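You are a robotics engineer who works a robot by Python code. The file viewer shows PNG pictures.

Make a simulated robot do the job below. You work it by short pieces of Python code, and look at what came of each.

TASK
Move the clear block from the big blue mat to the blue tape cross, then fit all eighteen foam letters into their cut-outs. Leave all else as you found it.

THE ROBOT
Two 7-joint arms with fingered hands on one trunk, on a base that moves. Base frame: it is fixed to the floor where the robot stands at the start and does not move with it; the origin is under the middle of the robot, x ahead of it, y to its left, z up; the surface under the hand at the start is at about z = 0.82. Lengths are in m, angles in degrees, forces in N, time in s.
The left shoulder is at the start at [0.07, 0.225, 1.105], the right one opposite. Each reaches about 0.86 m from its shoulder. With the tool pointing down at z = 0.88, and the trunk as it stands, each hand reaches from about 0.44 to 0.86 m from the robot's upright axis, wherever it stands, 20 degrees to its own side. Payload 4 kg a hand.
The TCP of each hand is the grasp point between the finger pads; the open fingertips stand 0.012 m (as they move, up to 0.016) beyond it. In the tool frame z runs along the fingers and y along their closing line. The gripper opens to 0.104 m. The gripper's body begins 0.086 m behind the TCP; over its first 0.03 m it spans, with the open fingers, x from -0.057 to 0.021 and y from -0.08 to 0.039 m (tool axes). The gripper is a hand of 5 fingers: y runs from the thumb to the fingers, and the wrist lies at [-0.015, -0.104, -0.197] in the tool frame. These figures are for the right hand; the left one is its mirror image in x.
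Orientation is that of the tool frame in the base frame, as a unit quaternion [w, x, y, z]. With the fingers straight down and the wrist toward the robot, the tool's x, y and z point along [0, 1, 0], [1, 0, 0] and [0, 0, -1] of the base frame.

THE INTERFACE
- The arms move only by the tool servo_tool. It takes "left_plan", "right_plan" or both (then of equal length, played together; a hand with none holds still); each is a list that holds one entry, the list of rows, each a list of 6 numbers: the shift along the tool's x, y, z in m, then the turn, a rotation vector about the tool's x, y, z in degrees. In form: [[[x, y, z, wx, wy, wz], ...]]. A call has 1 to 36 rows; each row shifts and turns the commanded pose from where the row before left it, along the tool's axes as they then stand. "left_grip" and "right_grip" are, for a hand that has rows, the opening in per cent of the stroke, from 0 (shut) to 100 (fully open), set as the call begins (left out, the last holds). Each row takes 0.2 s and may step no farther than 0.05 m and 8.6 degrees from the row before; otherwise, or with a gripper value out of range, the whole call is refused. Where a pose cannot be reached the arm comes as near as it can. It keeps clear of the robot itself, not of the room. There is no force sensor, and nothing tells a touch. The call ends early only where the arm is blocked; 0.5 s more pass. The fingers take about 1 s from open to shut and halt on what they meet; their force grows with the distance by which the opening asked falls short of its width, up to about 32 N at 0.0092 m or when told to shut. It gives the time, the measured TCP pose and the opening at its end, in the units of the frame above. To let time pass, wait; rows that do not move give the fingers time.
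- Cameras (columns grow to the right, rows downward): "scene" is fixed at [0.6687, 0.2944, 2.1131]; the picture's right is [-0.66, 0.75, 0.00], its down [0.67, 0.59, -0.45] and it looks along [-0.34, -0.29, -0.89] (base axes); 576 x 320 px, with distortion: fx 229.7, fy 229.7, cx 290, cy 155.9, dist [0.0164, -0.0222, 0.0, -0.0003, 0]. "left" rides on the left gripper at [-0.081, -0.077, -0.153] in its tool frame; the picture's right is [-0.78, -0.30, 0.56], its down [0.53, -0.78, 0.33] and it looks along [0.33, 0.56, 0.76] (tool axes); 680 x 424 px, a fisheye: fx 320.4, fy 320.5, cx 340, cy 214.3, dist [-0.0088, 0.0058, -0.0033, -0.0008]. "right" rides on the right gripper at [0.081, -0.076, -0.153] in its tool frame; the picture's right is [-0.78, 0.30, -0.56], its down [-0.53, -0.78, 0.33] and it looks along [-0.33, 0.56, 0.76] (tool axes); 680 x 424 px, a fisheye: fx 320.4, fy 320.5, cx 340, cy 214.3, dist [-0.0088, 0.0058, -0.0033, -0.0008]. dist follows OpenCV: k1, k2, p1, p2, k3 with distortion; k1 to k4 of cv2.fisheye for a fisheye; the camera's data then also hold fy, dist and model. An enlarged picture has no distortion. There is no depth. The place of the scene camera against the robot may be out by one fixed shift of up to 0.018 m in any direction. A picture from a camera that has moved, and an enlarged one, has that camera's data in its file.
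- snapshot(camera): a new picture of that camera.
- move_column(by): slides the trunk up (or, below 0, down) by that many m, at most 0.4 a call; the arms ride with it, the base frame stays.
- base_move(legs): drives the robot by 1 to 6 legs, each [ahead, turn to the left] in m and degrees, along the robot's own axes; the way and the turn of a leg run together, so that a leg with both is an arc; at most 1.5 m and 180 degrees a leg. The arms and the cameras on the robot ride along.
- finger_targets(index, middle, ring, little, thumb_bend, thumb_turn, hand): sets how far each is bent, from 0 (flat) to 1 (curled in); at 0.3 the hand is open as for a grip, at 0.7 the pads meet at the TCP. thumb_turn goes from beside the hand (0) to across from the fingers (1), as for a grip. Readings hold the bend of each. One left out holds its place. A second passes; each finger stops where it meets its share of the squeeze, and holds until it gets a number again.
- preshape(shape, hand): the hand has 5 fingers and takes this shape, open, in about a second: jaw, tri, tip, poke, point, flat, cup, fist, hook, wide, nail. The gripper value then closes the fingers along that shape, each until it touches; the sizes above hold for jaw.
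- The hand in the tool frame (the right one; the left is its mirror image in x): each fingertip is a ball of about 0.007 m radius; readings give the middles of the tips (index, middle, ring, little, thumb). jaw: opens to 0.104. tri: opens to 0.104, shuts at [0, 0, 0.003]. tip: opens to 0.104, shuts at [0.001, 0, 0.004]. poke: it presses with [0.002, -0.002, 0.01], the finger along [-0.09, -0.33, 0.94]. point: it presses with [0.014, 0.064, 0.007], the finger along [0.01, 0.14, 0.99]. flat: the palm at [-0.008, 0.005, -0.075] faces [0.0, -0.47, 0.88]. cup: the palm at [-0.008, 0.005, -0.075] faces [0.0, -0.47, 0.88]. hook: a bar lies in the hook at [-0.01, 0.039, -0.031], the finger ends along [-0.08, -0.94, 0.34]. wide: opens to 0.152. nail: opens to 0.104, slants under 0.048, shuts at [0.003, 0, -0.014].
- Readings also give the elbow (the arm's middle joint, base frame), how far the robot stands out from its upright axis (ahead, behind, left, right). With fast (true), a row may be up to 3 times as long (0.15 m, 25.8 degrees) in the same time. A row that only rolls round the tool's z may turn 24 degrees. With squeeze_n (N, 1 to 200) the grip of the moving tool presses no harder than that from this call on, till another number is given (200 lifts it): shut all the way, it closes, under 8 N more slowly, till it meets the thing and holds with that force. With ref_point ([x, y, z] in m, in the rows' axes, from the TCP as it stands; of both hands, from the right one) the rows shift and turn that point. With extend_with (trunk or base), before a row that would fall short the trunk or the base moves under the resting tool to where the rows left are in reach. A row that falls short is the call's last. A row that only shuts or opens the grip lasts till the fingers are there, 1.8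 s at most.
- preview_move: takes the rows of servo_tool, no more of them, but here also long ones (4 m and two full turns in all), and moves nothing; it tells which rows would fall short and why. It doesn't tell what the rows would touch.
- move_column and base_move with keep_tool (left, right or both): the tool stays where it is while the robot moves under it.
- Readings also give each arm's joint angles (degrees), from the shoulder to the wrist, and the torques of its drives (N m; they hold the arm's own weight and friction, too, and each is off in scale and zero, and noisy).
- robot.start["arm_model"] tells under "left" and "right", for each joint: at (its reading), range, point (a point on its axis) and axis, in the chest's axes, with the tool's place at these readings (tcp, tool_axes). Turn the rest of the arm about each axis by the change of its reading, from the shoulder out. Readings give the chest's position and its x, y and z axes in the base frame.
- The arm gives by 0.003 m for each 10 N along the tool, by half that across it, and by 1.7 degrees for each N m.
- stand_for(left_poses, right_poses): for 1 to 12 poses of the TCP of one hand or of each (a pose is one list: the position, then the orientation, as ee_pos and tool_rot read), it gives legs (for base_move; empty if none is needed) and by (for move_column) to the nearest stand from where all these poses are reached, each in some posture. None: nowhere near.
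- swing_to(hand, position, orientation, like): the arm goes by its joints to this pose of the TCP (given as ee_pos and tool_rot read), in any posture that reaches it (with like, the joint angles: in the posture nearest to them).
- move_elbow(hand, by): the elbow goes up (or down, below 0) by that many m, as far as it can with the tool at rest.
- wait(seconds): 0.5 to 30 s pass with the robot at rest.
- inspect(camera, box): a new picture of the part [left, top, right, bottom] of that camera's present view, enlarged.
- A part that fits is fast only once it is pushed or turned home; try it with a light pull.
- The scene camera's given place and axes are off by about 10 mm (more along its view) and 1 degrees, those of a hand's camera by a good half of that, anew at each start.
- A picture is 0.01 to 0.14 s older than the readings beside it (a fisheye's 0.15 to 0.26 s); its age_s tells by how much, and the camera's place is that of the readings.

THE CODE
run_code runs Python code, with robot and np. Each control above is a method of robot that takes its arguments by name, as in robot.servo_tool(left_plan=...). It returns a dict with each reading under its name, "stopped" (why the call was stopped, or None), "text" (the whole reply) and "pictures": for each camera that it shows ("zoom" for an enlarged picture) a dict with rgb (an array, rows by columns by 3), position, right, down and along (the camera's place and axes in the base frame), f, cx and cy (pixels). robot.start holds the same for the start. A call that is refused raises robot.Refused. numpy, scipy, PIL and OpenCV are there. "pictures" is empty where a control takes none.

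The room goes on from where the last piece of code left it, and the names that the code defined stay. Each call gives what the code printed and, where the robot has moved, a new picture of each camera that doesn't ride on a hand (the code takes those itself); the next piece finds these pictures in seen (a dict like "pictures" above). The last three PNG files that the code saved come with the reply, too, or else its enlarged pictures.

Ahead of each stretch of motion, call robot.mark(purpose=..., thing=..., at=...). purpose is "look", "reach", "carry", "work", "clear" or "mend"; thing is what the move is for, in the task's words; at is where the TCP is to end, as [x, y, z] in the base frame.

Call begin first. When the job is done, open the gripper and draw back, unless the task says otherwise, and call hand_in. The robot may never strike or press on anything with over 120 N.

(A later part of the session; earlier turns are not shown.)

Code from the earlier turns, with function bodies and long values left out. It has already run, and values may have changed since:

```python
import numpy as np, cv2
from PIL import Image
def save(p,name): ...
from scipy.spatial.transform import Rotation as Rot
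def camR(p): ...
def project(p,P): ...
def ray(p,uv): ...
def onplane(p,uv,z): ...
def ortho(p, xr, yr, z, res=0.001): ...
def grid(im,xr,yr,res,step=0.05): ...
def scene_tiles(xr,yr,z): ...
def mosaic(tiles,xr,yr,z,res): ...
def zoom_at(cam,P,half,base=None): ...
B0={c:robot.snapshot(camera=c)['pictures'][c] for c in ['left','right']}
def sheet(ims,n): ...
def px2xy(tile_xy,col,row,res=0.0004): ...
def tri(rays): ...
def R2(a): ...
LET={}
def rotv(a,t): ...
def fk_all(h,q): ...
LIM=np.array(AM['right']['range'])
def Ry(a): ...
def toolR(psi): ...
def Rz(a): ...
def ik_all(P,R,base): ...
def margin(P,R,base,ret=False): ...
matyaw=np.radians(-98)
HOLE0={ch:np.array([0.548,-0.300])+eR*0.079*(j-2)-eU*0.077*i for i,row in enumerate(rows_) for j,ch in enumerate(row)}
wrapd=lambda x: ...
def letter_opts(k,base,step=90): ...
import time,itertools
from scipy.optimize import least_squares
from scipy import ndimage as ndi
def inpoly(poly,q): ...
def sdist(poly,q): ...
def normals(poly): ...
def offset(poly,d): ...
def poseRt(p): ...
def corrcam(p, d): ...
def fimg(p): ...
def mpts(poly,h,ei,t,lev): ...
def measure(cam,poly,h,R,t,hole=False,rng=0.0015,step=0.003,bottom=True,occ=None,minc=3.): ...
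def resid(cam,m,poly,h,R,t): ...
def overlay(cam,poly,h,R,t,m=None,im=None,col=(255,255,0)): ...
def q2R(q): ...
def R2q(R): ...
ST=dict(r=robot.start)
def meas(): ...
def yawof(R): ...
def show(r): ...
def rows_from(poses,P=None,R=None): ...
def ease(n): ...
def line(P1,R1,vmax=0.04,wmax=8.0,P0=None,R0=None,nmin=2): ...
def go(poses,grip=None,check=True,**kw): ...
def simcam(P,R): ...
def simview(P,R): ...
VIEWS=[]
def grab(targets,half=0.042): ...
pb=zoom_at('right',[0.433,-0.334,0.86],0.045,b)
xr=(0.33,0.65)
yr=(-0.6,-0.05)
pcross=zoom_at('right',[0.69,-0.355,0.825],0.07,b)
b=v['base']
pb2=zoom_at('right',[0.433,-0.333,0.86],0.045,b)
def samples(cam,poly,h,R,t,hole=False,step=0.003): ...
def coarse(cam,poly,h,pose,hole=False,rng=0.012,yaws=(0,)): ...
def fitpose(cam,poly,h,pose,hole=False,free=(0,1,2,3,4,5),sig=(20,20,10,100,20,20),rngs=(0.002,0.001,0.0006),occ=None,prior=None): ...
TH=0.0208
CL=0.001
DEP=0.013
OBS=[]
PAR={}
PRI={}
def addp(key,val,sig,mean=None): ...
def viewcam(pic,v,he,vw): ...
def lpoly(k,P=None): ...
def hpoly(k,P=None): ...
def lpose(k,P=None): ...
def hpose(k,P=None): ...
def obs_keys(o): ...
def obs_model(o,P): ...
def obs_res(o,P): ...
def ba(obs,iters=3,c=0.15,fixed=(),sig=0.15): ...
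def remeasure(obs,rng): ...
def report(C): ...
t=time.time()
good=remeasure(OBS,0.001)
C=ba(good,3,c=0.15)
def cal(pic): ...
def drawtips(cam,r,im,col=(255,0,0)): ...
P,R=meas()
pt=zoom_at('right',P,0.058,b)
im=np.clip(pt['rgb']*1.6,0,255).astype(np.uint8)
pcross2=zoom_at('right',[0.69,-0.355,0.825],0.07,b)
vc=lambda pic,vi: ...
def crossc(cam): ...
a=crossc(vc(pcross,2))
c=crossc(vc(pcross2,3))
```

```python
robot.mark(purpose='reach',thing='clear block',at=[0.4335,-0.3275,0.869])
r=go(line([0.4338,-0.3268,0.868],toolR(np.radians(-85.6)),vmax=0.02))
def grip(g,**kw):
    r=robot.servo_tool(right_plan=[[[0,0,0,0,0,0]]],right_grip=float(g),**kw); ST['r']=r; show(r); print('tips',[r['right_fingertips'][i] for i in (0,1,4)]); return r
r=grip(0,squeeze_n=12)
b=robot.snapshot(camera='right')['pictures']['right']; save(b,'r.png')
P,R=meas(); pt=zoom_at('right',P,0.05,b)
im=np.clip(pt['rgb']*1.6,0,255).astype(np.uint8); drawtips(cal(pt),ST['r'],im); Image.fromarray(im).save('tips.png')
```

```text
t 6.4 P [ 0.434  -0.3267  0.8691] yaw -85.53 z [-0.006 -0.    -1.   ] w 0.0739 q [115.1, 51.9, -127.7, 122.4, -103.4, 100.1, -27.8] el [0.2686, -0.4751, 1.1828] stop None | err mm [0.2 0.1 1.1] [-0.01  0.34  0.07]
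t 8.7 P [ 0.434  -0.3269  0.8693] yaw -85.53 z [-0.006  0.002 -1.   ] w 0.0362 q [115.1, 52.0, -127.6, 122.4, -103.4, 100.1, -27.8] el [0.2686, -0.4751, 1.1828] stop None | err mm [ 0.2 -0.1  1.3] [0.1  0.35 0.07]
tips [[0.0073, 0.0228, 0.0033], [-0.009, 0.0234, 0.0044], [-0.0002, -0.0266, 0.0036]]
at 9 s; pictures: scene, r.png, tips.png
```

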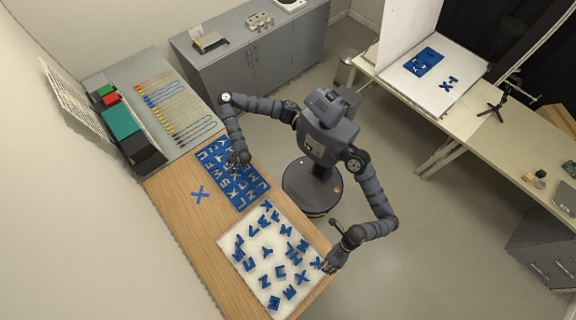

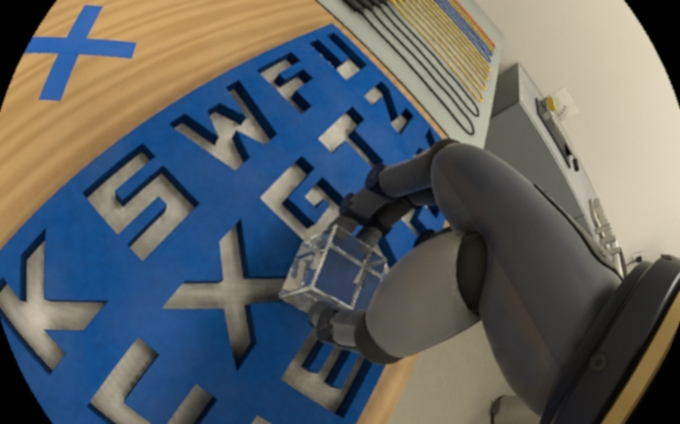

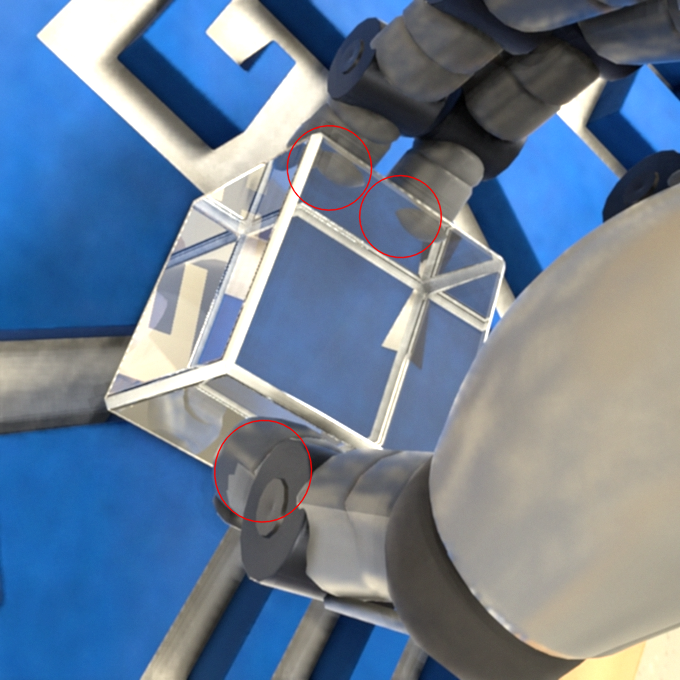

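```python
def addview(targets,half=0.042,only=None):
    v=grab(targets,half); vi=len(VIEWS)-1; addp(('vw',vi),np.zeros(6),[.8,.8,.8,2,2,2]); v['vi']=vi; return v
v=addview({('H',k):hpose(k)[:3] for k in 'KSWFUXCGT'})
def arc(P1,R1,up0=0.025,up1=0.0,h0=0.05,h1=0.05,dyaw=None,vmax=0.045,wmax=8.3,vslow=0.014,P0=None,R0=None,side=None):
    P0=ST['P'] if P0 is None else P0; R0=ST['R'] if R0 is None else R0; P1=np.array(P1,float); U=np.array([0,0,1.])
    A=P0+U*up0; B=P1+U*up1; s=np.linspace(0,1,300)[:,None]
    bz=(1-s)**3*A+3*s*(1-s)**2*(A+U*h0)+3*s*s*(1-s)*(B+U*h1)+s**3*B; pr=(3*s**2-2*s**3)[:,0]
    if side is not None: bz=bz+4*(pr*(1-pr))[:,None]*np.array(side)
    pts=np.vstack([np.linspace(P0,A,20)[:-1],bz,np.linspace(B,P1,20)[1:]]); pr=np.r_[np.zeros(19),pr,np.ones(19)]
    if dyaw is None: dyaw=np.radians(wrapd(np.degrees(yawof(R1)-yawof(R0))))
    rv=Rot.from_matrix(R0.T@Rz(-dyaw)@R1).as_rotvec()
    Rf=lambda a:Rz(dyaw*a)@R0@Rot.from_rotvec(rv*a).as_matrix()
    dl=np.linalg.norm(np.diff(pts,axis=0),axis=1); cl=np.r_[0,np.cumsum(dl)]
    dend=np.minimum(cl,cl[-1]-cl)[1:]; vv=np.minimum(vmax,vslow+0.55*dend)
    e=np.maximum(dl/vv,np.diff(pr)*np.degrees(abs(dyaw)+np.linalg.norm(rv))/wmax)+1e-9; ce=np.r_[0,np.cumsum(e)]
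    n=max(2,int(np.ceil(ce[-1]))); u=np.arange(1,n+1)/n*ce[-1]
    return [(np.array([np.interp(a,ce,pts[:,j]) for j in range(3)]),Rf(np.interp(a,ce,pr))) for a in u]
Rc=toolR(np.radians(-10)); Pc=np.array([0.687,-0.354,0.854])+Rc@[0,0.0017,0]
robot.mark(purpose='carry',thing='clear block',at=list(Pc))
ps=arc(Pc+[0,0,0.025],Rc,up0=0.015,h0=0.04,h1=0.05); print(len(ps))
r=go(ps)
v=addview({('H',k):hpose(k)[:3] for k in LET}); b=v['base']; save(b,'r.png'); print(list(v['pics']))
pc3=zoom_at('right',[0.687,-0.354,0.835],0.07,b); save(pc3,'z.png')
T2=scene_tiles((0.33,0.8),yr,0.83)
Image.fromarray(grid(mosaic(T2,xr,yr,0.84,0.0004),xr,yr,0.0004)).save('mat_s.png')
```

```text
11
t 11.4 P [ 0.6899 -0.3544  0.8795] yaw -9.82 z [-0.006  0.    -1.   ] w 0.0348 q [103.0, 47.6, -117.1, 75.5, -103.9, 47.3, -132.7] el [0.3016, -0.4584, 1.149] stop None | err mm [ 1.2 -0.1  0.5] [0.03 0.32 0.18]
[]
at 11 s; pictures: scene, r.png, z.png, mat_s.png
```

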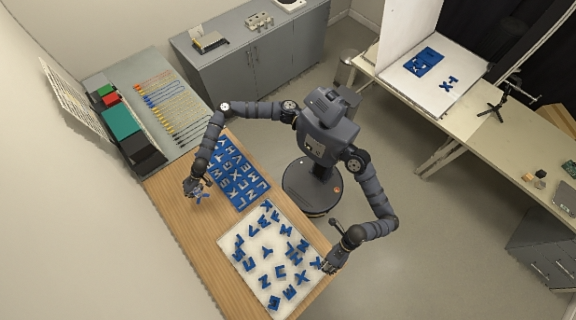

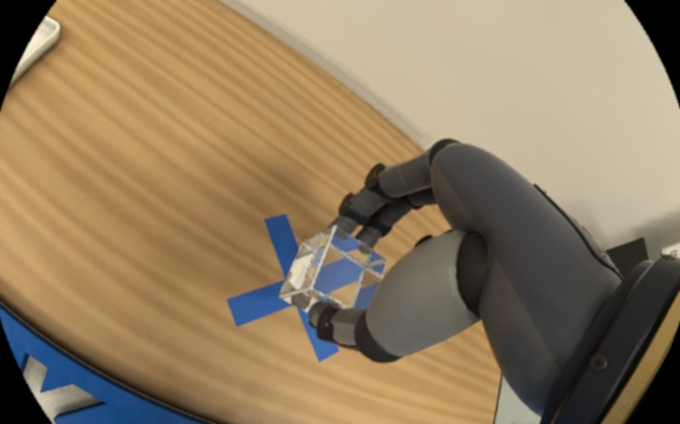

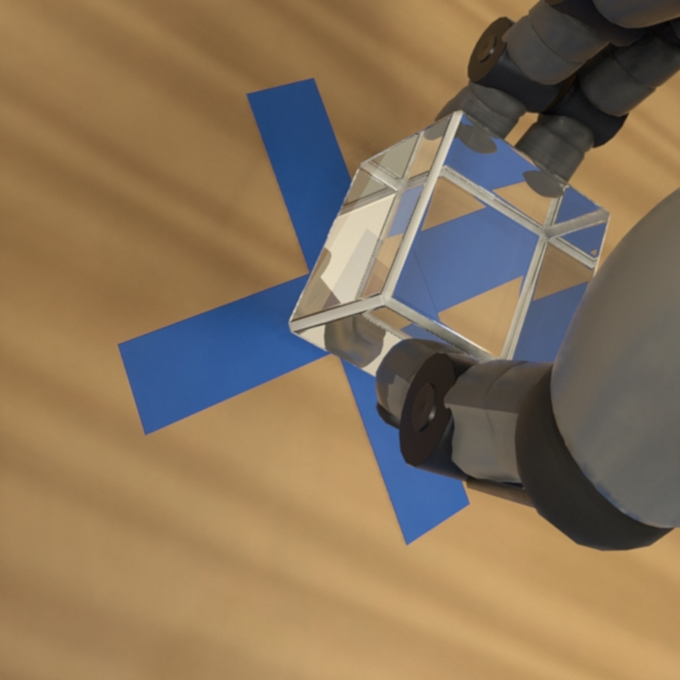

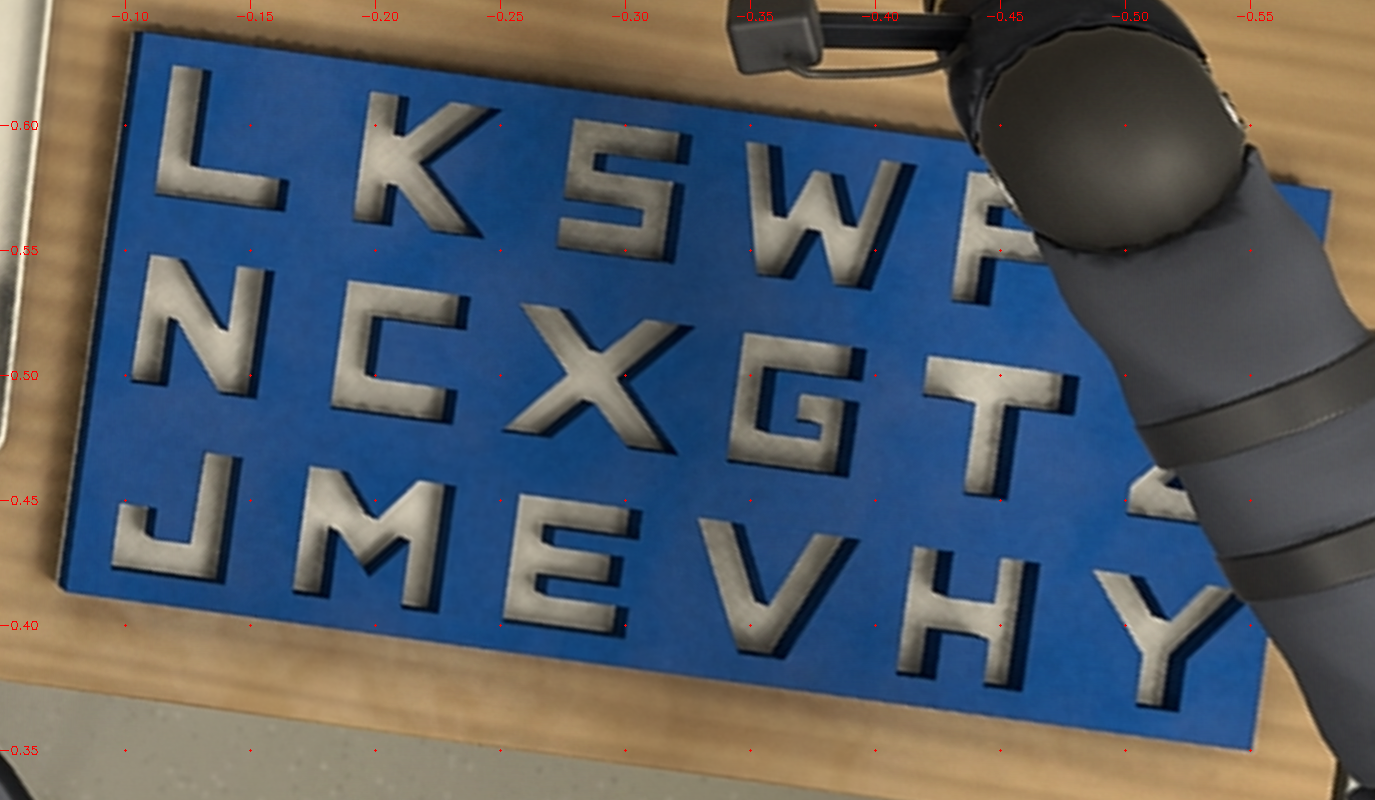

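```python
c3=cal(pc3); Q=onplane(c3,[(247,95),(314,78),(407,545),(469,503),(118,345),(146,435)],0.83); print(Q.round(4),Q[:4].mean(0), np.linalg.norm(Q[:2].mean(0)-Q[2:4].mean(0)))
c2=vc(pcross2,3); Q2=onplane(c2,[(150,505),(139,534),(437,571),(437,592),(310,480),(353,493),(267,632),(321,639)],0.83); print(Q2.round(4),Q2.mean(0),np.linalg.norm(Q2[:2].mean(0)-Q2[2:4].mean(0)),np.linalg.norm(Q2[4:6].mean(0)-Q2[6:].mean(0)))
# block in hand
P,R=meas()
for uv,z in [((383,297),0.8953),((460,111),0.8953),((609,213),0.8953),((289,326),0.8553)]: print(onplane(c3,uv,z).round(4))
```

```text
[[ 0.7233 -0.3167  0.83  ]
 [ 0.7349 -0.3312  0.83  ]
 [ 0.6389 -0.3825  0.83  ]
 [ 0.6504 -0.3968  0.83  ]
 [ 0.6618 -0.3084  0.83  ]
 [ 0.6472 -0.3195  0.83  ]] [ 0.68687851 -0.35681869  0.83      ] 0.10703515238605868
[[ 0.7346 -0.3285  0.83  ]
 [ 0.7234 -0.3142  0.83  ]
 [ 0.6492 -0.3934  0.83  ]
 [ 0.6382 -0.3806  0.83  ]
 [ 0.7254 -0.3923  0.83  ]
 [ 0.7111 -0.4031  0.83  ]
 [ 0.6617 -0.3058  0.83  ]
 [ 0.6469 -0.3167  0.83  ]] [ 0.68631577 -0.35432587  0.83      ] 0.10760779575259118 0.1075317340193054
[[ 0.6692 -0.3313  0.8953]]
[[ 0.7063 -0.3381  0.8953]]
[[ 0.7001 -0.3751  0.8953]]
[[ 0.6698 -0.3325  0.8553]]
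at 11 s; pictures: none, as the robot has not moved
```

```python
Pt=ST['P']+[0.002,-0.0025,-0.0265]
robot.mark(purpose='carry',thing='clear block',at=list(Pt))
r=go(line(Pt,ST['R'],vmax=0.010))
pa=zoom_at('right',meas()[0],0.05)
robot.mark(purpose='clear',thing='clear block',at=list(Pt))
r=grip(62)
pb_=zoom_at('right',meas()[0],0.05)
Image.fromarray(np.hstack([pa['rgb'],pb_['rgb']])).save('z.png')
```

```text
t 12.6 P [ 0.692  -0.3568  0.8524] yaw -9.82 z [-0.004 -0.001 -1.   ] w 0.0348 q [101.1, 46.6, -119.3, 73.9, -104.5, 43.6, -131.2] el [0.3063, -0.453, 1.1394] stop None | err mm [ 1.3 -0.  -0.1] [-0.06  0.25  0.18]
t 14.3 P [ 0.6918 -0.3564  0.8528] yaw -9.82 z [-0.004 -0.001 -1.   ] w 0.0638 q [101.1, 46.6, -119.3, 73.9, -104.5, 43.7, -131.2] el [0.3063, -0.453, 1.1394] stop None | err mm [1.1 0.4 0.3] [-0.06  0.25  0.18]
tips [[0.0087, 0.0394, 0.0042], [-0.0087, 0.0396, 0.0039], [0.0, -0.0398, 0.0034]]
at 14 s; pictures: scene, z.png
```

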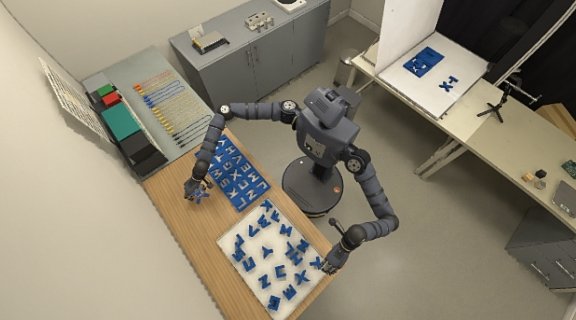

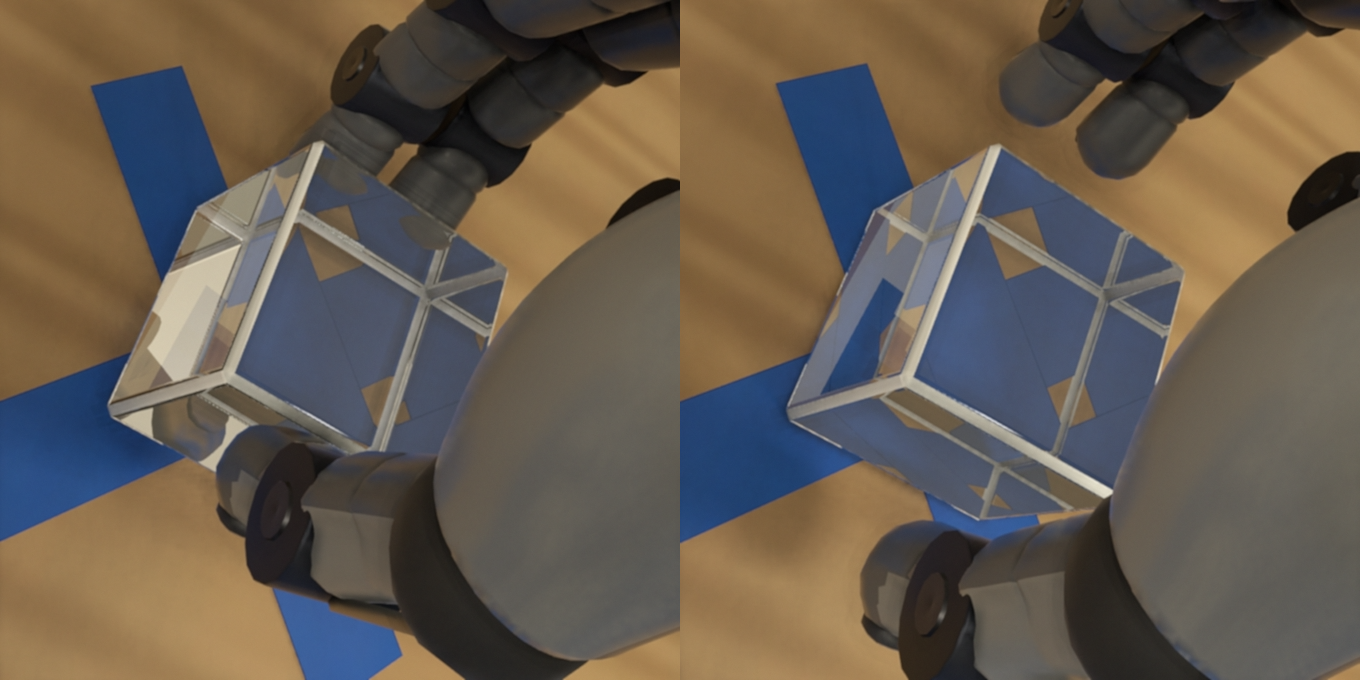

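```python
CAND=dict(G=[(90,0,0),(270,0,0),(180,0,-5),(0,0,-10.5)],Z=[(90,0,0),(270,0,0)],U=[(0,0,0),(180,0,0)],S=[(90,0,0),(270,0,0)],
J=[(180,0,-12.5),(0,0,-9)],E=[(90,0,0),(270,0,0)],C=[(90,0,0),(270,0,0)],Y=[(270,0,0)],V=[(270,0,0)],X=[(0,0,0),(180,0,0),(90,0,0),(270,0,0)],
H=[(0,0,0),(180,0,0)],L=[(0,0,6),(180,0,6),(90,7,0),(270,7,0)],W=[(0,0,2),(180,0,2)],T=[(90,0,0),(270,0,0),(0,0,-10),(180,0,-10)],N=[(0,0,0),(180,0,0)],M=[(0,0,0),(180,0,0)],
F=[(90,5,0),(180,0,-1)],K=[(180,0,0),(0,0,0)])
FX=(0.0081,-0.0087,0.0)
def grasp_geom(k,c):
    g=np.radians(c[0]); ey=np.array([np.cos(g),np.sin(g)]); ex=np.array([-ey[1],ey[0]]); o=np.array(c[1:])/1000; poly=lpoly(k); ys=[]
    for fx,sg in zip(FX,(1,1,-1)):
        y=sg*np.arange(0.06,-0.04,-0.0001); d=sdist(poly,o+fx*ex+y[:,None]*ey); ys.append(y[np.argmax(d<0.007)])
    yf=max(ys[:2]); mid=(np.mean(ys[:2])+ys[2])/2
    return dict(g=g,c=o+mid*ey,w=np.mean(ys[:2])-ys[2]-0.014,wmax=2*max(yf-mid,mid-ys[2])-0.014,ex=ex,ey=ey,ys=np.array(ys)-mid,cand=c)
GG={k:[grasp_geom(k,c) for c in CAND[k]] for k in CAND}
for k in GG: print(k,[(G['cand'][0],np.round(G['c']*1000,1).tolist(),round(G['w']*1000,1)) for G in GG[k]])
# tray outline
imL,_=ortho(viewcam(B0['left'],VIEWS[0],PAR['he','left'],PAR['vw',0]),(0.4,0.9),(-0.15,0.5),0.843,0.0006)
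imR,_=ortho(vc(B0['right'],1),(0.4,0.9),(-0.15,0.5),0.843,0.0006)
im=imR.copy(); im[:,:450]=imL[:,:450]
Image.fromarray(grid(im,(0.4,0.9),(-0.15,0.5),0.0006)).save('tray.png')
def tcp_for(pose,G,sym=0):
    a=pose[3]+np.radians(sym); return pose[:2]+R2(a)@G['c'],a+G['g']
def opts(k,base):
    out=[]
    for gi,G in enumerate(GG[k]):
        xy,ps=tcp_for(lpose(k),G); m1=min(margin([*xy,z],toolR(ps),base) for z in (0.85,0.90))
        for s in ([0,180] if k in 'SZNHX' else [0]):
            xy2,ps2=tcp_for(hpose(k),G,s); m2=min(margin([*xy2,z],toolR(ps2),base) for z in (0.845,0.90)) if m1>-50 else -99
            out.append((round(min(m1,m2)),gi,s,round(wrapd(np.degrees(ps))),round(wrapd(np.degrees(ps2)))))
    return sorted(out,reverse=True)
res=[]
for bx,by,bh,cz in itertools.product([0.0,0.04,0.08,0.12,0.16],[0,0.03,0.08,0.14,0.2],[10,20,30,40,50],[1.104,1.16,1.22]):
    base=(bx,by,bh,cz); ms={k:opts(k,base)[0][0] for k in LET}
    res.append((min(ms.values()),round(np.mean(list(ms.values())),1),base,''.join(k for k,v in ms.items() if v<=10)))
for r_ in sorted(res,reverse=True)[:30]: print(r_)
```

```text
G [(90, [-0.0, -0.1], np.float64(50.3)), (270, [-0.0, -0.1], np.float64(50.3)), (180, [0.0, -5.0], np.float64(47.0)), (0, [0.0, -10.5], np.float64(47.0))]
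Z [(90, [-0.0, -0.0], np.float64(50.3)), (270, [-0.0, -0.1], np.float64(50.3))]
U [(0, [0.0, 0.0], np.float64(48.8)), (180, [0.0, 0.0], np.float64(48.8))]
S [(90, [0.0, 0.1], np.float64(50.3)), (270, [0.0, 0.1], np.float64(50.3))]
J [(180, [-0.1, -12.5], np.float64(43.9)), (0, [-0.1, -9.0], np.float64(43.9))]
E [(90, [-0.0, -0.1], np.float64(50.2)), (270, [-0.0, -0.1], np.float64(50.2))]
C [(90, [0.0, 0.0], np.float64(50.4)), (270, [0.0, 0.0], np.float64(50.4))]
Y [(270, [-0.0, -6.5], np.float64(37.5))]
V [(270, [-0.0, -11.4], np.float64(27.4))]
X [(0, [3.6, 0.0], np.float64(34.4)), (180, [-3.8, 0.0], np.float64(34.4)), (90, [0.0, 4.5], np.float64(32.1)), (270, [-0.0, -4.2], np.float64(32.0))]
H [(0, [0.1, 0.0], np.float64(48.8)), (180, [0.1, -0.0], np.float64(48.8))]
L [(0, [-18.1, 6.0], np.float64(13.9)), (180, [-18.1, 6.0], np.float64(13.9)), (90, [7.0, -19.6], np.float64(11.2)), (270, [7.0, -19.6], np.float64(11.2))]
W [(0, [0.1, 2.0], np.float64(56.3)), (180, [0.0, 2.0], np.float64(56.4))]
T [(90, [-0.0, -0.2], np.float64(51.1)), (270, [-0.0, -0.1], np.float64(51.0)), (0, [0.1, -10.0], np.float64(16.1)), (180, [0.1, -10.0], np.float64(16.1))]
N [(0, [0.1, 0.0], np.float64(48.5)), (180, [0.1, -0.0], np.float64(48.6))]
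M [(0, [0.0, 0.0], np.float64(56.6)), (180, [0.0, 0.0], np.float64(56.6))]
F [(90, [5.0, 9.5], np.float64(31.2)), (180, [-3.1, -1.0], np.float64(41.0))]
K [(180, [-11.1, 0.0], np.float64(27.9)), (0, [-7.0, 0.0], np.float64(36.3))]
(8, np.float64(20.7), (0.04, 0.08, 50, 1.22), 'F')
(6, np.float64(20.9), (0.16, 0.2, 10, 1.22), 'JF')
(5, np.float64(20.9), (0.08, 0.14, 30, 1.16), 'JEF')
(5, np.float64(19.6), (0.12, 0.14, 20, 1.22), 'UJE')
(4, np.float64(22.3), (0.12, 0.2, 20, 1.22), 'F')
(4, np.float64(22.0), (0.04, 0.14, 40, 1.16), 'UF')
(4, np.float64(20.7), (0.12, 0.14, 30, 1.22), 'JEVF')
(4, np.float64(19.7), (0.08, 0.14, 30, 1.104), 'JEF')
(3, np.float64(23.4), (0.08, 0.2, 30, 1.22), 'F')
(3, np.float64(20.1), (0.08, 0.08, 40, 1.22), 'JEVF')
(3, np.float64(19.8), (0.04, 0.08, 50, 1.16), 'UJEF')
(3, np.float64(17.6), (0.08, 0.08, 50, 1.22), 'JVF')
(2, np.float64(22.0), (0.08, 0.14, 30, 1.22), 'UJF')
(2, np.float64(21.1), (0.04, 0.14, 50, 1.22), 'F')
(2, np.float64(20.3), (0.04, 0.14, 40, 1.104), 'UF')
(2, np.float64(19.7), (0.08, 0.14, 40, 1.22), 'F')
(2, np.float64(19.0), (0.16, 0.2, 10, 1.16), 'JEVF')
(2, np.float64(18.3), (0.04, 0.08, 50, 1.104), 'UJEF')
(1, np.float64(18.8), (0.04, 0.08, 40, 1.104), 'UJEF')
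(1, np.float64(18.7), (0.16, 0.14, 20, 1.22), 'JEVF')
(1, np.float64(18.3), (0.12, 0.14, 20, 1.16), 'JEF')
(1, np.float64(17.6), (0.16, 0.14, 10, 1.22), 'UJEV')
(0, np.float64(18.1), (0.16, 0.2, 10, 1.104), 'JEVF')
(-1, np.float64(19.7), (0.12, 0.2, 10, 1.104), 'UJEF')
(-99, np.float64(18.1), (0.04, 0.2, 20, 1.16), 'U')
(-99, np.float64(18.1), (0.04, 0.14, 30, 1.22), 'U')
(-99, np.float64(17.9), (0.08, 0.2, 20, 1.22), 'UF')
(-99, np.float64(17.9), (0.0, 0.14, 40, 1.22), 'U')
(-99, np.float64(17.8), (0.04, 0.2, 30, 1.22), 'UF')
(-99, np.float64(17.8), (0.04, 0.2, 20, 1.22), 'U')
at 14 s; pictures: tray.png
```

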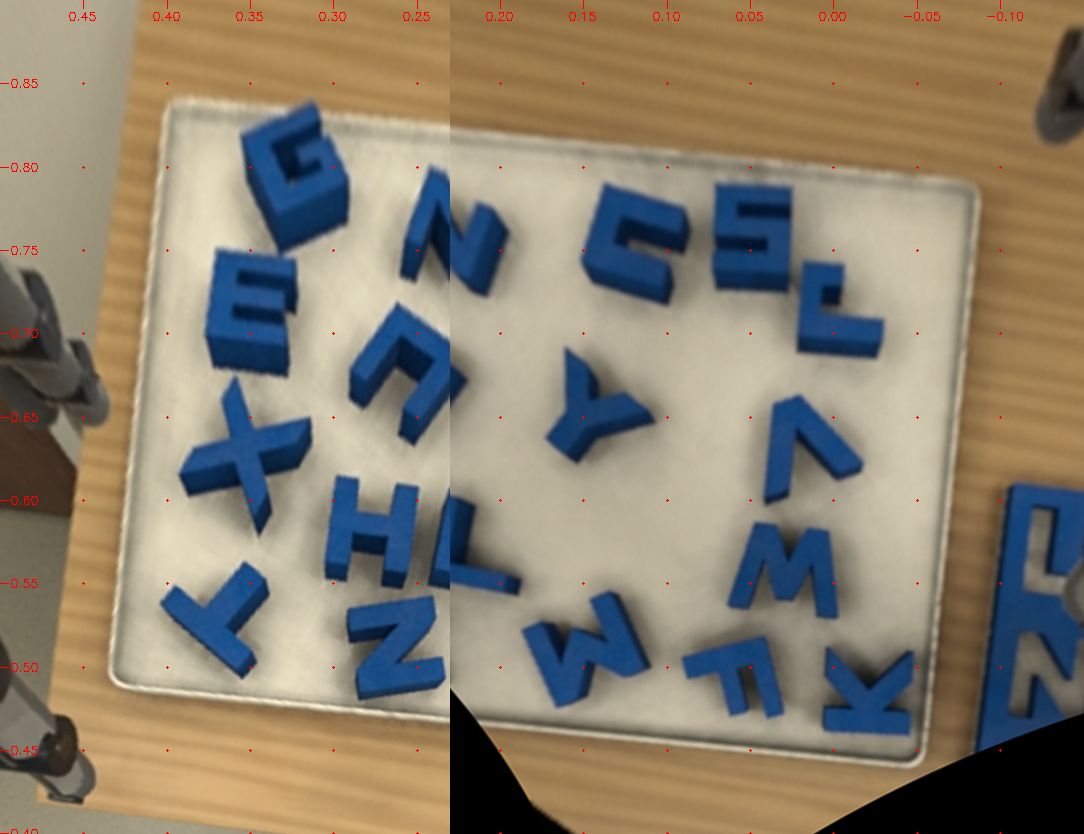

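```python
TRAY=np.array([[0.840,0.398],[0.489,0.435],[0.440,-0.052],[0.789,-0.088]])
print('base                     ',' '.join('%3s'%k for k in LET))
for base in [(0,0,0,1.104),(0,0,0,1.22),(0,0,15,1.22),(0,0,30,1.104),(0,0,30,1.22),(0,0,45,1.22),(0.04,0.01,30,1.22),(0.08,0.02,30,1.22),(0.08,0.02,30,1.16),(0.08,0.03,40,1.22),(0.08,0.03,40,1.16),(0.1,0.05,40,1.16),(0.08,0.14,30,1.16),(0.1,0.17,25,1.2),(0.04,0.08,50,1.22),(0.06,0.11,40,1.2),(0.06,0.11,40,1.28),(0.12,0.2,20,1.22)]:
    print('%-25s'%str(base),' '.join('%3d'%opts(k,base)[0][0] for k in LET))
base=(0.08,0.14,30,1.16)
for k in LET: print(k,[o for o in opts(k,base) if o[0]>-10])
```

```text
base                        G   Z   U   S   J   E   C   Y   V   X   H   L   W   T   N   M   F   K
(0, 0, 0, 1.104)          -99 -99 -99   0  20 -99 -99 -99  12 -99 -99   7  18 -99  -1  18  32  23
(0, 0, 0, 1.22)           -99 -99 -99 -99  23 -99 -99 -99  22 -99 -99  -1  22 -99  -3  19  24  26
(0, 0, 15, 1.22)          -99 -99 -99  21  14 -99   1 -99  19 -99  20  20  19   8  18  17  21  31
(0, 0, 30, 1.104)         -99  10  19  25   2 -99  14  20  25   9  11  17  15  17  19   8  17  26
(0, 0, 30, 1.22)          -99 -99  23  27   7 -99  16 -99  22   5  20  18  22  19  24  14  19  34
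(0, 0, 45, 1.22)          -99  28  -2  29   5 -99  29  37  16  30  15  28  23  28  20  14  18  29
(0.04, 0.01, 30, 1.22)    -99  25  22  29   1 -99  25  31  17  26  17  26  20  17  17   9  20  34
(0.08, 0.02, 30, 1.22)      9  22  27  27 -99 -99  19  34  12  27  18  29  19  22  11   5  20  28
(0.08, 0.02, 30, 1.16)      5  18  22  31 -99 -99  19  40  16  25  13  21  19  18   7   0  21  25
(0.08, 0.03, 40, 1.22)     14  21  13  23 -99 -99  23  42   8  28  24  24  18  29  10   8  17  20
(0.08, 0.03, 40, 1.16)     11  11  19  29 -99 -99  20  43  10  25  20  24  16  26   6   4  13  17
(0.1, 0.05, 40, 1.16)      14   8  22  27 -99 -99  18  44   5  26  17  26  14  26   5   5   8  12
(0.08, 0.14, 30, 1.16)     27  16  15  29   6   7  32  38  13  37  18  27  16  34  19  19   5  19
(0.1, 0.17, 25, 1.2)       32  22  17  24  10  12  31  37  14  34  20  25  18  40  23  18   5  20
(0.04, 0.08, 50, 1.22)     30  24  11  22  11  12  29  32  14  32  17  29  19  23  23  16   8  21
(0.06, 0.11, 40, 1.2)      30  22  15  24   8  10  33  40  14  33  18  30  17  32  21  18   7  19
(0.06, 0.11, 40, 1.28)     31  30 -99  16   9  17  27  35   7  27  20  28  24  35  25  19  15  27
(0.12, 0.2, 20, 1.22)      35  25  19  21  14  17  29  29  15  30  21  23  19  40  24  16   4  21
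G [(27, 0, 0, 25, -7)]
Z [(16, 1, 180, 71, -7), (16, 1, 0, 71, 173), (0, 0, 180, -109, 173), (0, 0, 0, -109, -7)]
U [(15, 0, 0, 163, -97)]
S [(29, 0, 180, -2, 173), (22, 0, 0, -2, -7), (10, 1, 180, 178, -7), (10, 1, 0, 178, 173)]
J [(6, 0, 0, -4, 83)]
E [(7, 0, 0, -8, -7)]
C [(32, 1, 0, 54, 173), (0, 0, 0, -126, -7)]
Y [(38, 0, 0, 143, 173)]
V [(13, 0, 0, 19, 173)]
X [(37, 2, 180, 60, 173), (33, 1, 0, 150, 83), (25, 0, 180, -30, 83), (13, 2, 0, 60, -7), (9, 1, 180, 150, -97), (9, 0, 0, -30, -97), (8, 3, 180, -120, -7), (8, 3, 0, -120, 173)]
H [(18, 0, 180, -98, 83), (18, 0, 0, -98, -97), (10, 1, 180, 82, -97), (10, 1, 0, 82, 83)]
L [(27, 3, 0, 169, 173), (10, 0, 0, -101, -97), (9, 1, 0, 79, 83), (0, 2, 0, -11, -7)]
W [(16, 0, 0, 84, -97), (12, 1, 0, -96, 83)]
T [(34, 0, 0, 139, -7), (27, 2, 0, 49, -97), (22, 1, 0, -41, 173), (16, 3, 0, -131, 83)]
N [(19, 0, 180, -171, 83), (13, 1, 0, 9, 83), (2, 1, 180, 9, -97), (2, 0, 0, -171, -97)]
M [(19, 1, 0, -66, 83)]
F [(5, 0, 0, -76, -7)]
K [(19, 0, 0, 177, 83)]
at 14 s; pictures: none, as the robot has not moved
```

```python
def ikb(P,R,base,br):
    o=ik_all(P,R,base)
    if o is None: return None
    Q,el,wr=o; Q=Q.copy()
    if br<0: Q[:,4]=wrapd(Q[:,4]+180);Q[:,5]*=-1;Q[:,6]=wrapd(Q[:,6]+180)
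    m=np.minimum(Q-LIM[:,0],LIM[:,1]-Q); m[:,3]=np.minimum(Q[:,3]-15,144-Q[:,3]); m=m.min(1)
    m=np.minimum(m,(el[:,2]-0.93)*500); m=np.minimum(m,np.abs(Q[:,5]))
    return Q,m,el
def mg(P,R,base,br):
    o=ikb(P,R,base,br); return -99 if o is None else o[1].max()
def opts2(k,base,br):
    out=[]
    for gi,G in enumerate(GG[k]):
        xy,ps=tcp_for(lpose(k),G); m1=min(mg([*xy,z],toolR(ps),base,br) for z in (0.85,0.89))
        for s in ([0,180] if k in 'SZNHX' else [0]):
            xy2,ps2=tcp_for(hpose(k),G,s); m2=min(mg([*xy2,z],toolR(ps2),base,br) for z in (0.845,0.885)) if m1>-50 else -99
            out.append((round(min(m1,m2)),gi,s,round(wrapd(np.degrees(ps))),round(wrapd(np.degrees(ps2)))))
    return sorted(out,reverse=True)
for br in (1,-1):
  print('base                     ',' '.join('%3s'%k for k in LET))
  for base in [(0,0,0,1.104),(0,0,0,1.22),(0,0,15,1.22),(0,0,30,1.22),(0.04,0.01,30,1.22),(0.08,0.02,30,1.22),(0.08,0.03,40,1.22),(0.08,0.14,30,1.22),(0.1,0.17,25,1.2),(0.04,0.08,50,1.22),(0.06,0.11,40,1.2),(0.06,0.11,40,1.28),(0.12,0.2,20,1.22)]:
    print('%-25s'%str(base),' '.join('%3d'%opts2(k,base,br)[0][0] for k in LET))
# yaw range at a few places
for base,xy in [((0,0,0,1.22),(0.5,0.05)),((0,0,0,1.22),(0.5,-0.25)),((0.08,0.14,30,1.22),(0.65,0.25)),((0.08,0.14,30,1.22),(0.45,-0.4))]:
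    print(base,xy); print(list(range(-180,180,20)))
    for br in (1,-1): print([round(mg([*xy,0.86],toolR(np.radians(a)),base,br)) for a in range(-180,180,20)])
```

```text
base                        G   Z   U   S   J   E   C   Y   V   X   H   L   W   T   N   M   F   K
(0, 0, 0, 1.104)          -99 -99 -99   0  21 -99 -99 -99  13 -99 -99   7  18 -99  -1  19  33  22
(0, 0, 0, 1.22)           -99 -99 -99 -99  23 -99 -99 -99  23 -99 -99  -1  23 -99  -3  19  24  26
(0, 0, 15, 1.22)          -99 -99 -99  21  16 -99   1 -99  20 -99  20  20  19   8  18  18  21  31
(0, 0, 30, 1.22)          -99 -99  20  27   9 -99  16 -99  22   5  21  18  23  17  25  15  19  35
(0.04, 0.01, 30, 1.22)    -99  25  22  29   3 -99  27  31  17  26  17  27  20  18  18  10  19  35
(0.08, 0.02, 30, 1.22)     10  22  29  27   1 -99  20  34  12  27  18  30  19  23  12   6  20  29
(0.08, 0.03, 40, 1.22)     16  22   8  23 -99 -99  25  42   8  29  25  24  18  30  11   9  18  21
(0.08, 0.14, 30, 1.22)     32  26   2  23  11  12  31  37  14  33  19  27  20  41  24  20  10  24
(0.1, 0.17, 25, 1.2)       33  22  14  24  11  13  31  37  15  34  20  25  18  40  23  18   6  21
(0.04, 0.08, 50, 1.22)     33  24  11  22  12  14  29   9  14  32  17  29  14  23  24  17   9  21
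(0.06, 0.11, 40, 1.2)      31  22  11  24   9  11  33  41  15  34  19  30  18  33  22  18   7  21
(0.06, 0.11, 40, 1.28)     31  31 -99  16   9  19  27  30   7  28  21  28  24  35  25  19  16  27
(0.12, 0.2, 20, 1.22)      35  25  17  21  15  18  29  29  16  30  21  24  17  40  24  17   5  22
base                        G   Z   U   S   J   E   C   Y   V   X   H   L   W   T   N   M   F   K
(0, 0, 0, 1.104)          -99 -99 -99   0  21 -99 -99 -99  13 -99 -99   7  18 -99  -1  -2  31  20
(0, 0, 0, 1.22)           -99 -99 -99 -99  23 -99 -99 -99  23 -99 -99  -1  23 -99  -3  -3  36  26
(0, 0, 15, 1.22)          -99 -99 -99  25  16 -99   1 -99  20 -99  20  31  19   8  18  14  28  31
(0, 0, 30, 1.22)          -99 -99  18  27   9 -99  25 -99  31  27  12  42  23  23  25   7  16  35
(0.04, 0.01, 30, 1.22)    -99  25  16  29   3 -99  27  31  25  26  15  34  23  18  18   1   9  35
(0.08, 0.02, 30, 1.22)     10  32  11  30   1 -99  20  31  21  27  19  30  21  23  12  -5   9  29
(0.08, 0.03, 40, 1.22)     16  32   8  31 -99 -99  25  24  15  29  17  24  15  25  11   2  15  21
(0.08, 0.14, 30, 1.22)     27  39   2  31  11  12  31  25  18  33  25  29  20  34  22   0   9  23
(0.1, 0.17, 25, 1.2)       30  39  17  32  11  13  31  28  15  35  26  25  19  36  21   1   6  21
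(0.04, 0.08, 50, 1.22)     29  24  11  27  12  12  29   9  17  27  27  29  20  25  18   1   8  16
(0.06, 0.11, 40, 1.2)      29  24  15  32   9  11  33  19  15  33  24  30  18  33  18   0   7  18
(0.06, 0.11, 40, 1.28)     25  33 -99  30  18  12  29  15  22  27  30  28  26  33  22   5  11  23
(0.12, 0.2, 20, 1.22)      27  42  19  32  15  18  29  29  16  36  29  25  20  35  21   3   5  22
(0, 0, 0, 1.22) (0.5, 0.05)
[-180, -160, -140, -120, -100, -80, -60, -40, -20, 0, 20, 40, 60, 80, 100, 120, 140, 160]
[10, 2, 1, 3, 6, 10, 14, 19, 26, 28, 25, 27, 27, 23, 41, 35, 27, 19]
[10, 2, 1, -3, 5, 10, 14, 19, 26, 34, 41, 44, 46, 45, 41, 35, 27, 19]
(0, 0, 0, 1.22) (0.5, -0.25)
[-180, -160, -140, -120, -100, -80, -60, -40, -20, 0, 20, 40, 60, 80, 100, 120, 140, 160]
[22, 20, 20, 21, 20, 23, 26, 24, 17, 15, 28, 12, 31, 52, 50, 41, 34, 26]
[21, 12, 0, -1, 9, 19, 26, 29, 26, 26, 30, 36, 44, 52, 47, 39, 33, 26]
(0.08, 0.14, 30, 1.22) (0.65, 0.25)
[-180, -160, -140, -120, -100, -80, -60, -40, -20, 0, 20, 40, 60, 80, 100, 120, 140, 160]
[26, 20, 17, 17, 18, 21, 22, 24, 29, 27, 22, 22, 33, 18, 39, 56, 46, 35]
[26, 20, 12, 0, 1, 8, 17, 24, 29, 35, 36, 37, 41, 48, 56, 53, 42, 34]
(0.08, 0.14, 30, 1.22) (0.45, -0.4)
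[-180, -160, -140, -120, -100, -80, -60, -40, -20, 0, 20, 40, 60, 80, 100, 120, 140, 160]
[35, 39, 41, 24, 26, 19, 15, 27, 35, 41, 36, 35, 33, 31, 33, 34, 30, 30]
[35, 39, 42, 34, 29, 26, 26, 29, 33, 28, 26, 21, 16, 11, 12, 22, 26, 30]
at 14 s; pictures: none, as the robot has not moved
```

```python
def wpoly(k,pose): return lpoly(k)@R2(pose[3]).T+pose[:2]
def foot(xy,psi,w):
    ey=np.array([np.cos(psi),np.sin(psi)]); ex=np.array([-ey[1],ey[0]]); pts=[];rad=[]
    for fx,sg,rr in zip(FX,(1,1,-1),(0.0075,0.0075,0.009)):
        for o in (0,0.002,0.004): pts.append(xy+fx*ex+sg*(w/2+0.0075+o)*ey); rad.append(rr)
    return np.array(pts),np.array(rad)
def clear_tray(k,G,left,a=0.006):
    xy,ps=tcp_for(lpose(k),G); out=[]
    for w in (G['wmax']+2*a,G['wmax']):
        p,rad=foot(xy,ps,w); out+=[((-sdist(TRAY,p)-0.003-rad).min(),'rim')]+[((sdist(wpoly(j,lpose(j)),p)-rad).min(),j) for j in left if j!=k]
    return sorted(out)
def clear_mat(k,G,s,placed,a=0.004):
    xy,ps=tcp_for(hpose(k),G,s); p,rad=foot(xy,ps,G['wmax']+2*a)
    return sorted([(1,'-')]+[((sdist(wpoly(j,hpose(j)),p)-rad).min(),j) for j in placed if j!=k])
def dp(poses,base,br):
    prev=None
    for P,R in poses:
        o=ikb(P,R,base,br)
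        if o is None: return -99
        Q,m,_=o
        if prev is None: best=m
        else:
            ok=np.abs(Q[:,None]-prev[None]).max(-1)<32; best=np.minimum(m,np.where(ok,best[None],-99).max(1))
        prev=Q
    return best.max()
SA=(0,0,0,1.22); SB=(0.12,0.2,20,1.22)
for ks,base in (('JVWMFK',SA),('GZUSECYXHLTN',SB)):
  for k in ks:
    for gi,G in enumerate(GG[k]):
        ct={}
        for c,j in clear_tray(k,G,LET):
            if c<0.002: ct.setdefault(j,round(c*1000,1))
        for s in ([0,180] if k in 'SZNHX' else [0]):
            xy,ps=tcp_for(lpose(k),G); xy2,ps2=tcp_for(hpose(k),G,s); d=wrapd(np.degrees(ps2-ps)); o=[]
            for dd in [d]+([d-360*np.sign(d)] if abs(d)>140 else []):
                pa=arc(np.r_[xy2,0.845],toolR(ps2),up1=0.02,dyaw=np.radians(dd),P0=np.r_[xy,0.853],R0=toolR(ps))
                o.append((round(dd),[round(dp(pa,base,br)) for br in (1,-1)]))
            if max(max(x[1]) for x in o)>8:
                print(k,gi,G['cand'][0],'s',s,'yaw',round(wrapd(np.degrees(ps))),round(wrapd(np.degrees(ps2))),o,'tray',{a:float(b) for a,b in ct.items()},'mat',[(j,round(float(c)*1000,1)) for c,j in clear_mat(k,G,s,LET) if c<0.002])
```

```text
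J 0 180 s 0 yaw -4 83 [(86, [-99, 24])] tray {} mat []
V 0 270 s 0 yaw 19 173 [(154, [-12, 25]), (-206, [19, -9])] tray {} mat []
W 0 0 s 0 yaw 84 -97 [(179, [16, -99]), (-181, [-99, 24])] tray {} mat [('S', 1.8)]
M 0 0 s 0 yaw 114 -97 [(148, [19, -4]), (-212, [-99, -4])] tray {} mat []
F 0 90 s 0 yaw -76 -7 [(69, [10, 10])] tray {} mat []
F 1 180 s 0 yaw 14 83 [(69, [-11, 29])] tray {'rim': -7.3, 'W': -2.8} mat []
K 0 180 s 0 yaw 177 83 [(-95, [26, 26])] tray {'rim': -10.7} mat []
K 1 0 s 0 yaw -3 -97 [(-95, [21, 16])] tray {'rim': -12.0} mat []
G 0 90 s 0 yaw 25 -7 [(-32, [-4, 10])] tray {'rim': -8.6} mat []
Z 1 270 s 180 yaw 71 -7 [(-78, [13, 24])] tray {} mat [('U', 1.7)]
U 0 0 s 0 yaw 163 -97 [(100, [14, -99])] tray {} mat []
S 0 90 s 0 yaw -2 -7 [(-5, [4, 20])] tray {'rim': -6.4} mat []
S 1 270 s 0 yaw 178 173 [(-5, [14, 5])] tray {'rim': -7.4} mat []
S 1 270 s 180 yaw 178 -7 [(175, [-2, 5]), (-185, [14, 15])] tray {'rim': -7.4} mat []
X 1 180 s 0 yaw 150 83 [(-67, [16, 16])] tray {} mat []
L 0 0 s 0 yaw -101 -97 [(4, [13, -12])] tray {'H': -9.9} mat []
L 1 180 s 0 yaw 79 83 [(4, [10, 20])] tray {'H': -9.0} mat []
L 3 270 s 0 yaw 169 173 [(4, [21, 21])] tray {} mat []
N 0 0 s 180 yaw -171 83 [(-106, [20, 20])] tray {'rim': -15.8, 'H': -7.7} mat []
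at 14 s; pictures: none, as the robot has not moved
```

```python
vl=lambda pic:viewcam(pic,VIEWS[0],PAR['he','left'],PAR['vw',0])
pl=robot.inspect(camera='left',box=[350,240,450,325])['pictures']['zoom']
plK=robot.inspect(camera='left',box=[560,150,660,230])['pictures']['zoom']
xr_,yr_=(0.42,0.54),(-0.08,0.04)
a=[grid(ortho(vc(VIEWS[1]['pics']['L','K'],1),xr_,yr_,0.843,0.00024)[0],xr_,yr_,0.00024,0.02)[:500,:500],grid(ortho(vc(VIEWS[2]['base'],2),xr_,yr_,0.843,0.00024)[0],xr_,yr_,0.00024,0.02)[:500,:500]]
xr_,yr_=(0.45,0.57),(0.34,0.46)
a.append(grid(ortho(vl(pl),xr_,yr_,0.843,0.00024)[0],xr_,yr_,0.00024,0.02)[:500,:500])
for xr_,yr_,cam in [((0.74,0.86),(0.27,0.39),vl(VIEWS[0]['pics']['L','G'])),((0.74,0.86),(0.27,0.39),vc(VIEWS[1]['pics']['L','G'],1)),((0.72,0.84),(-0.01,0.11),vc(VIEWS[1]['pics']['L','S'],1))]:
    a.append(grid(ortho(cam,xr_,yr_,0.843,0.00024)[0],xr_,yr_,0.00024,0.02)[:500,:500])
Image.fromarray(sheet(a,3)).save('rim.png')
save(pl,'z.png')
```

```text
at 14 s; pictures: rim.png, z.png
```

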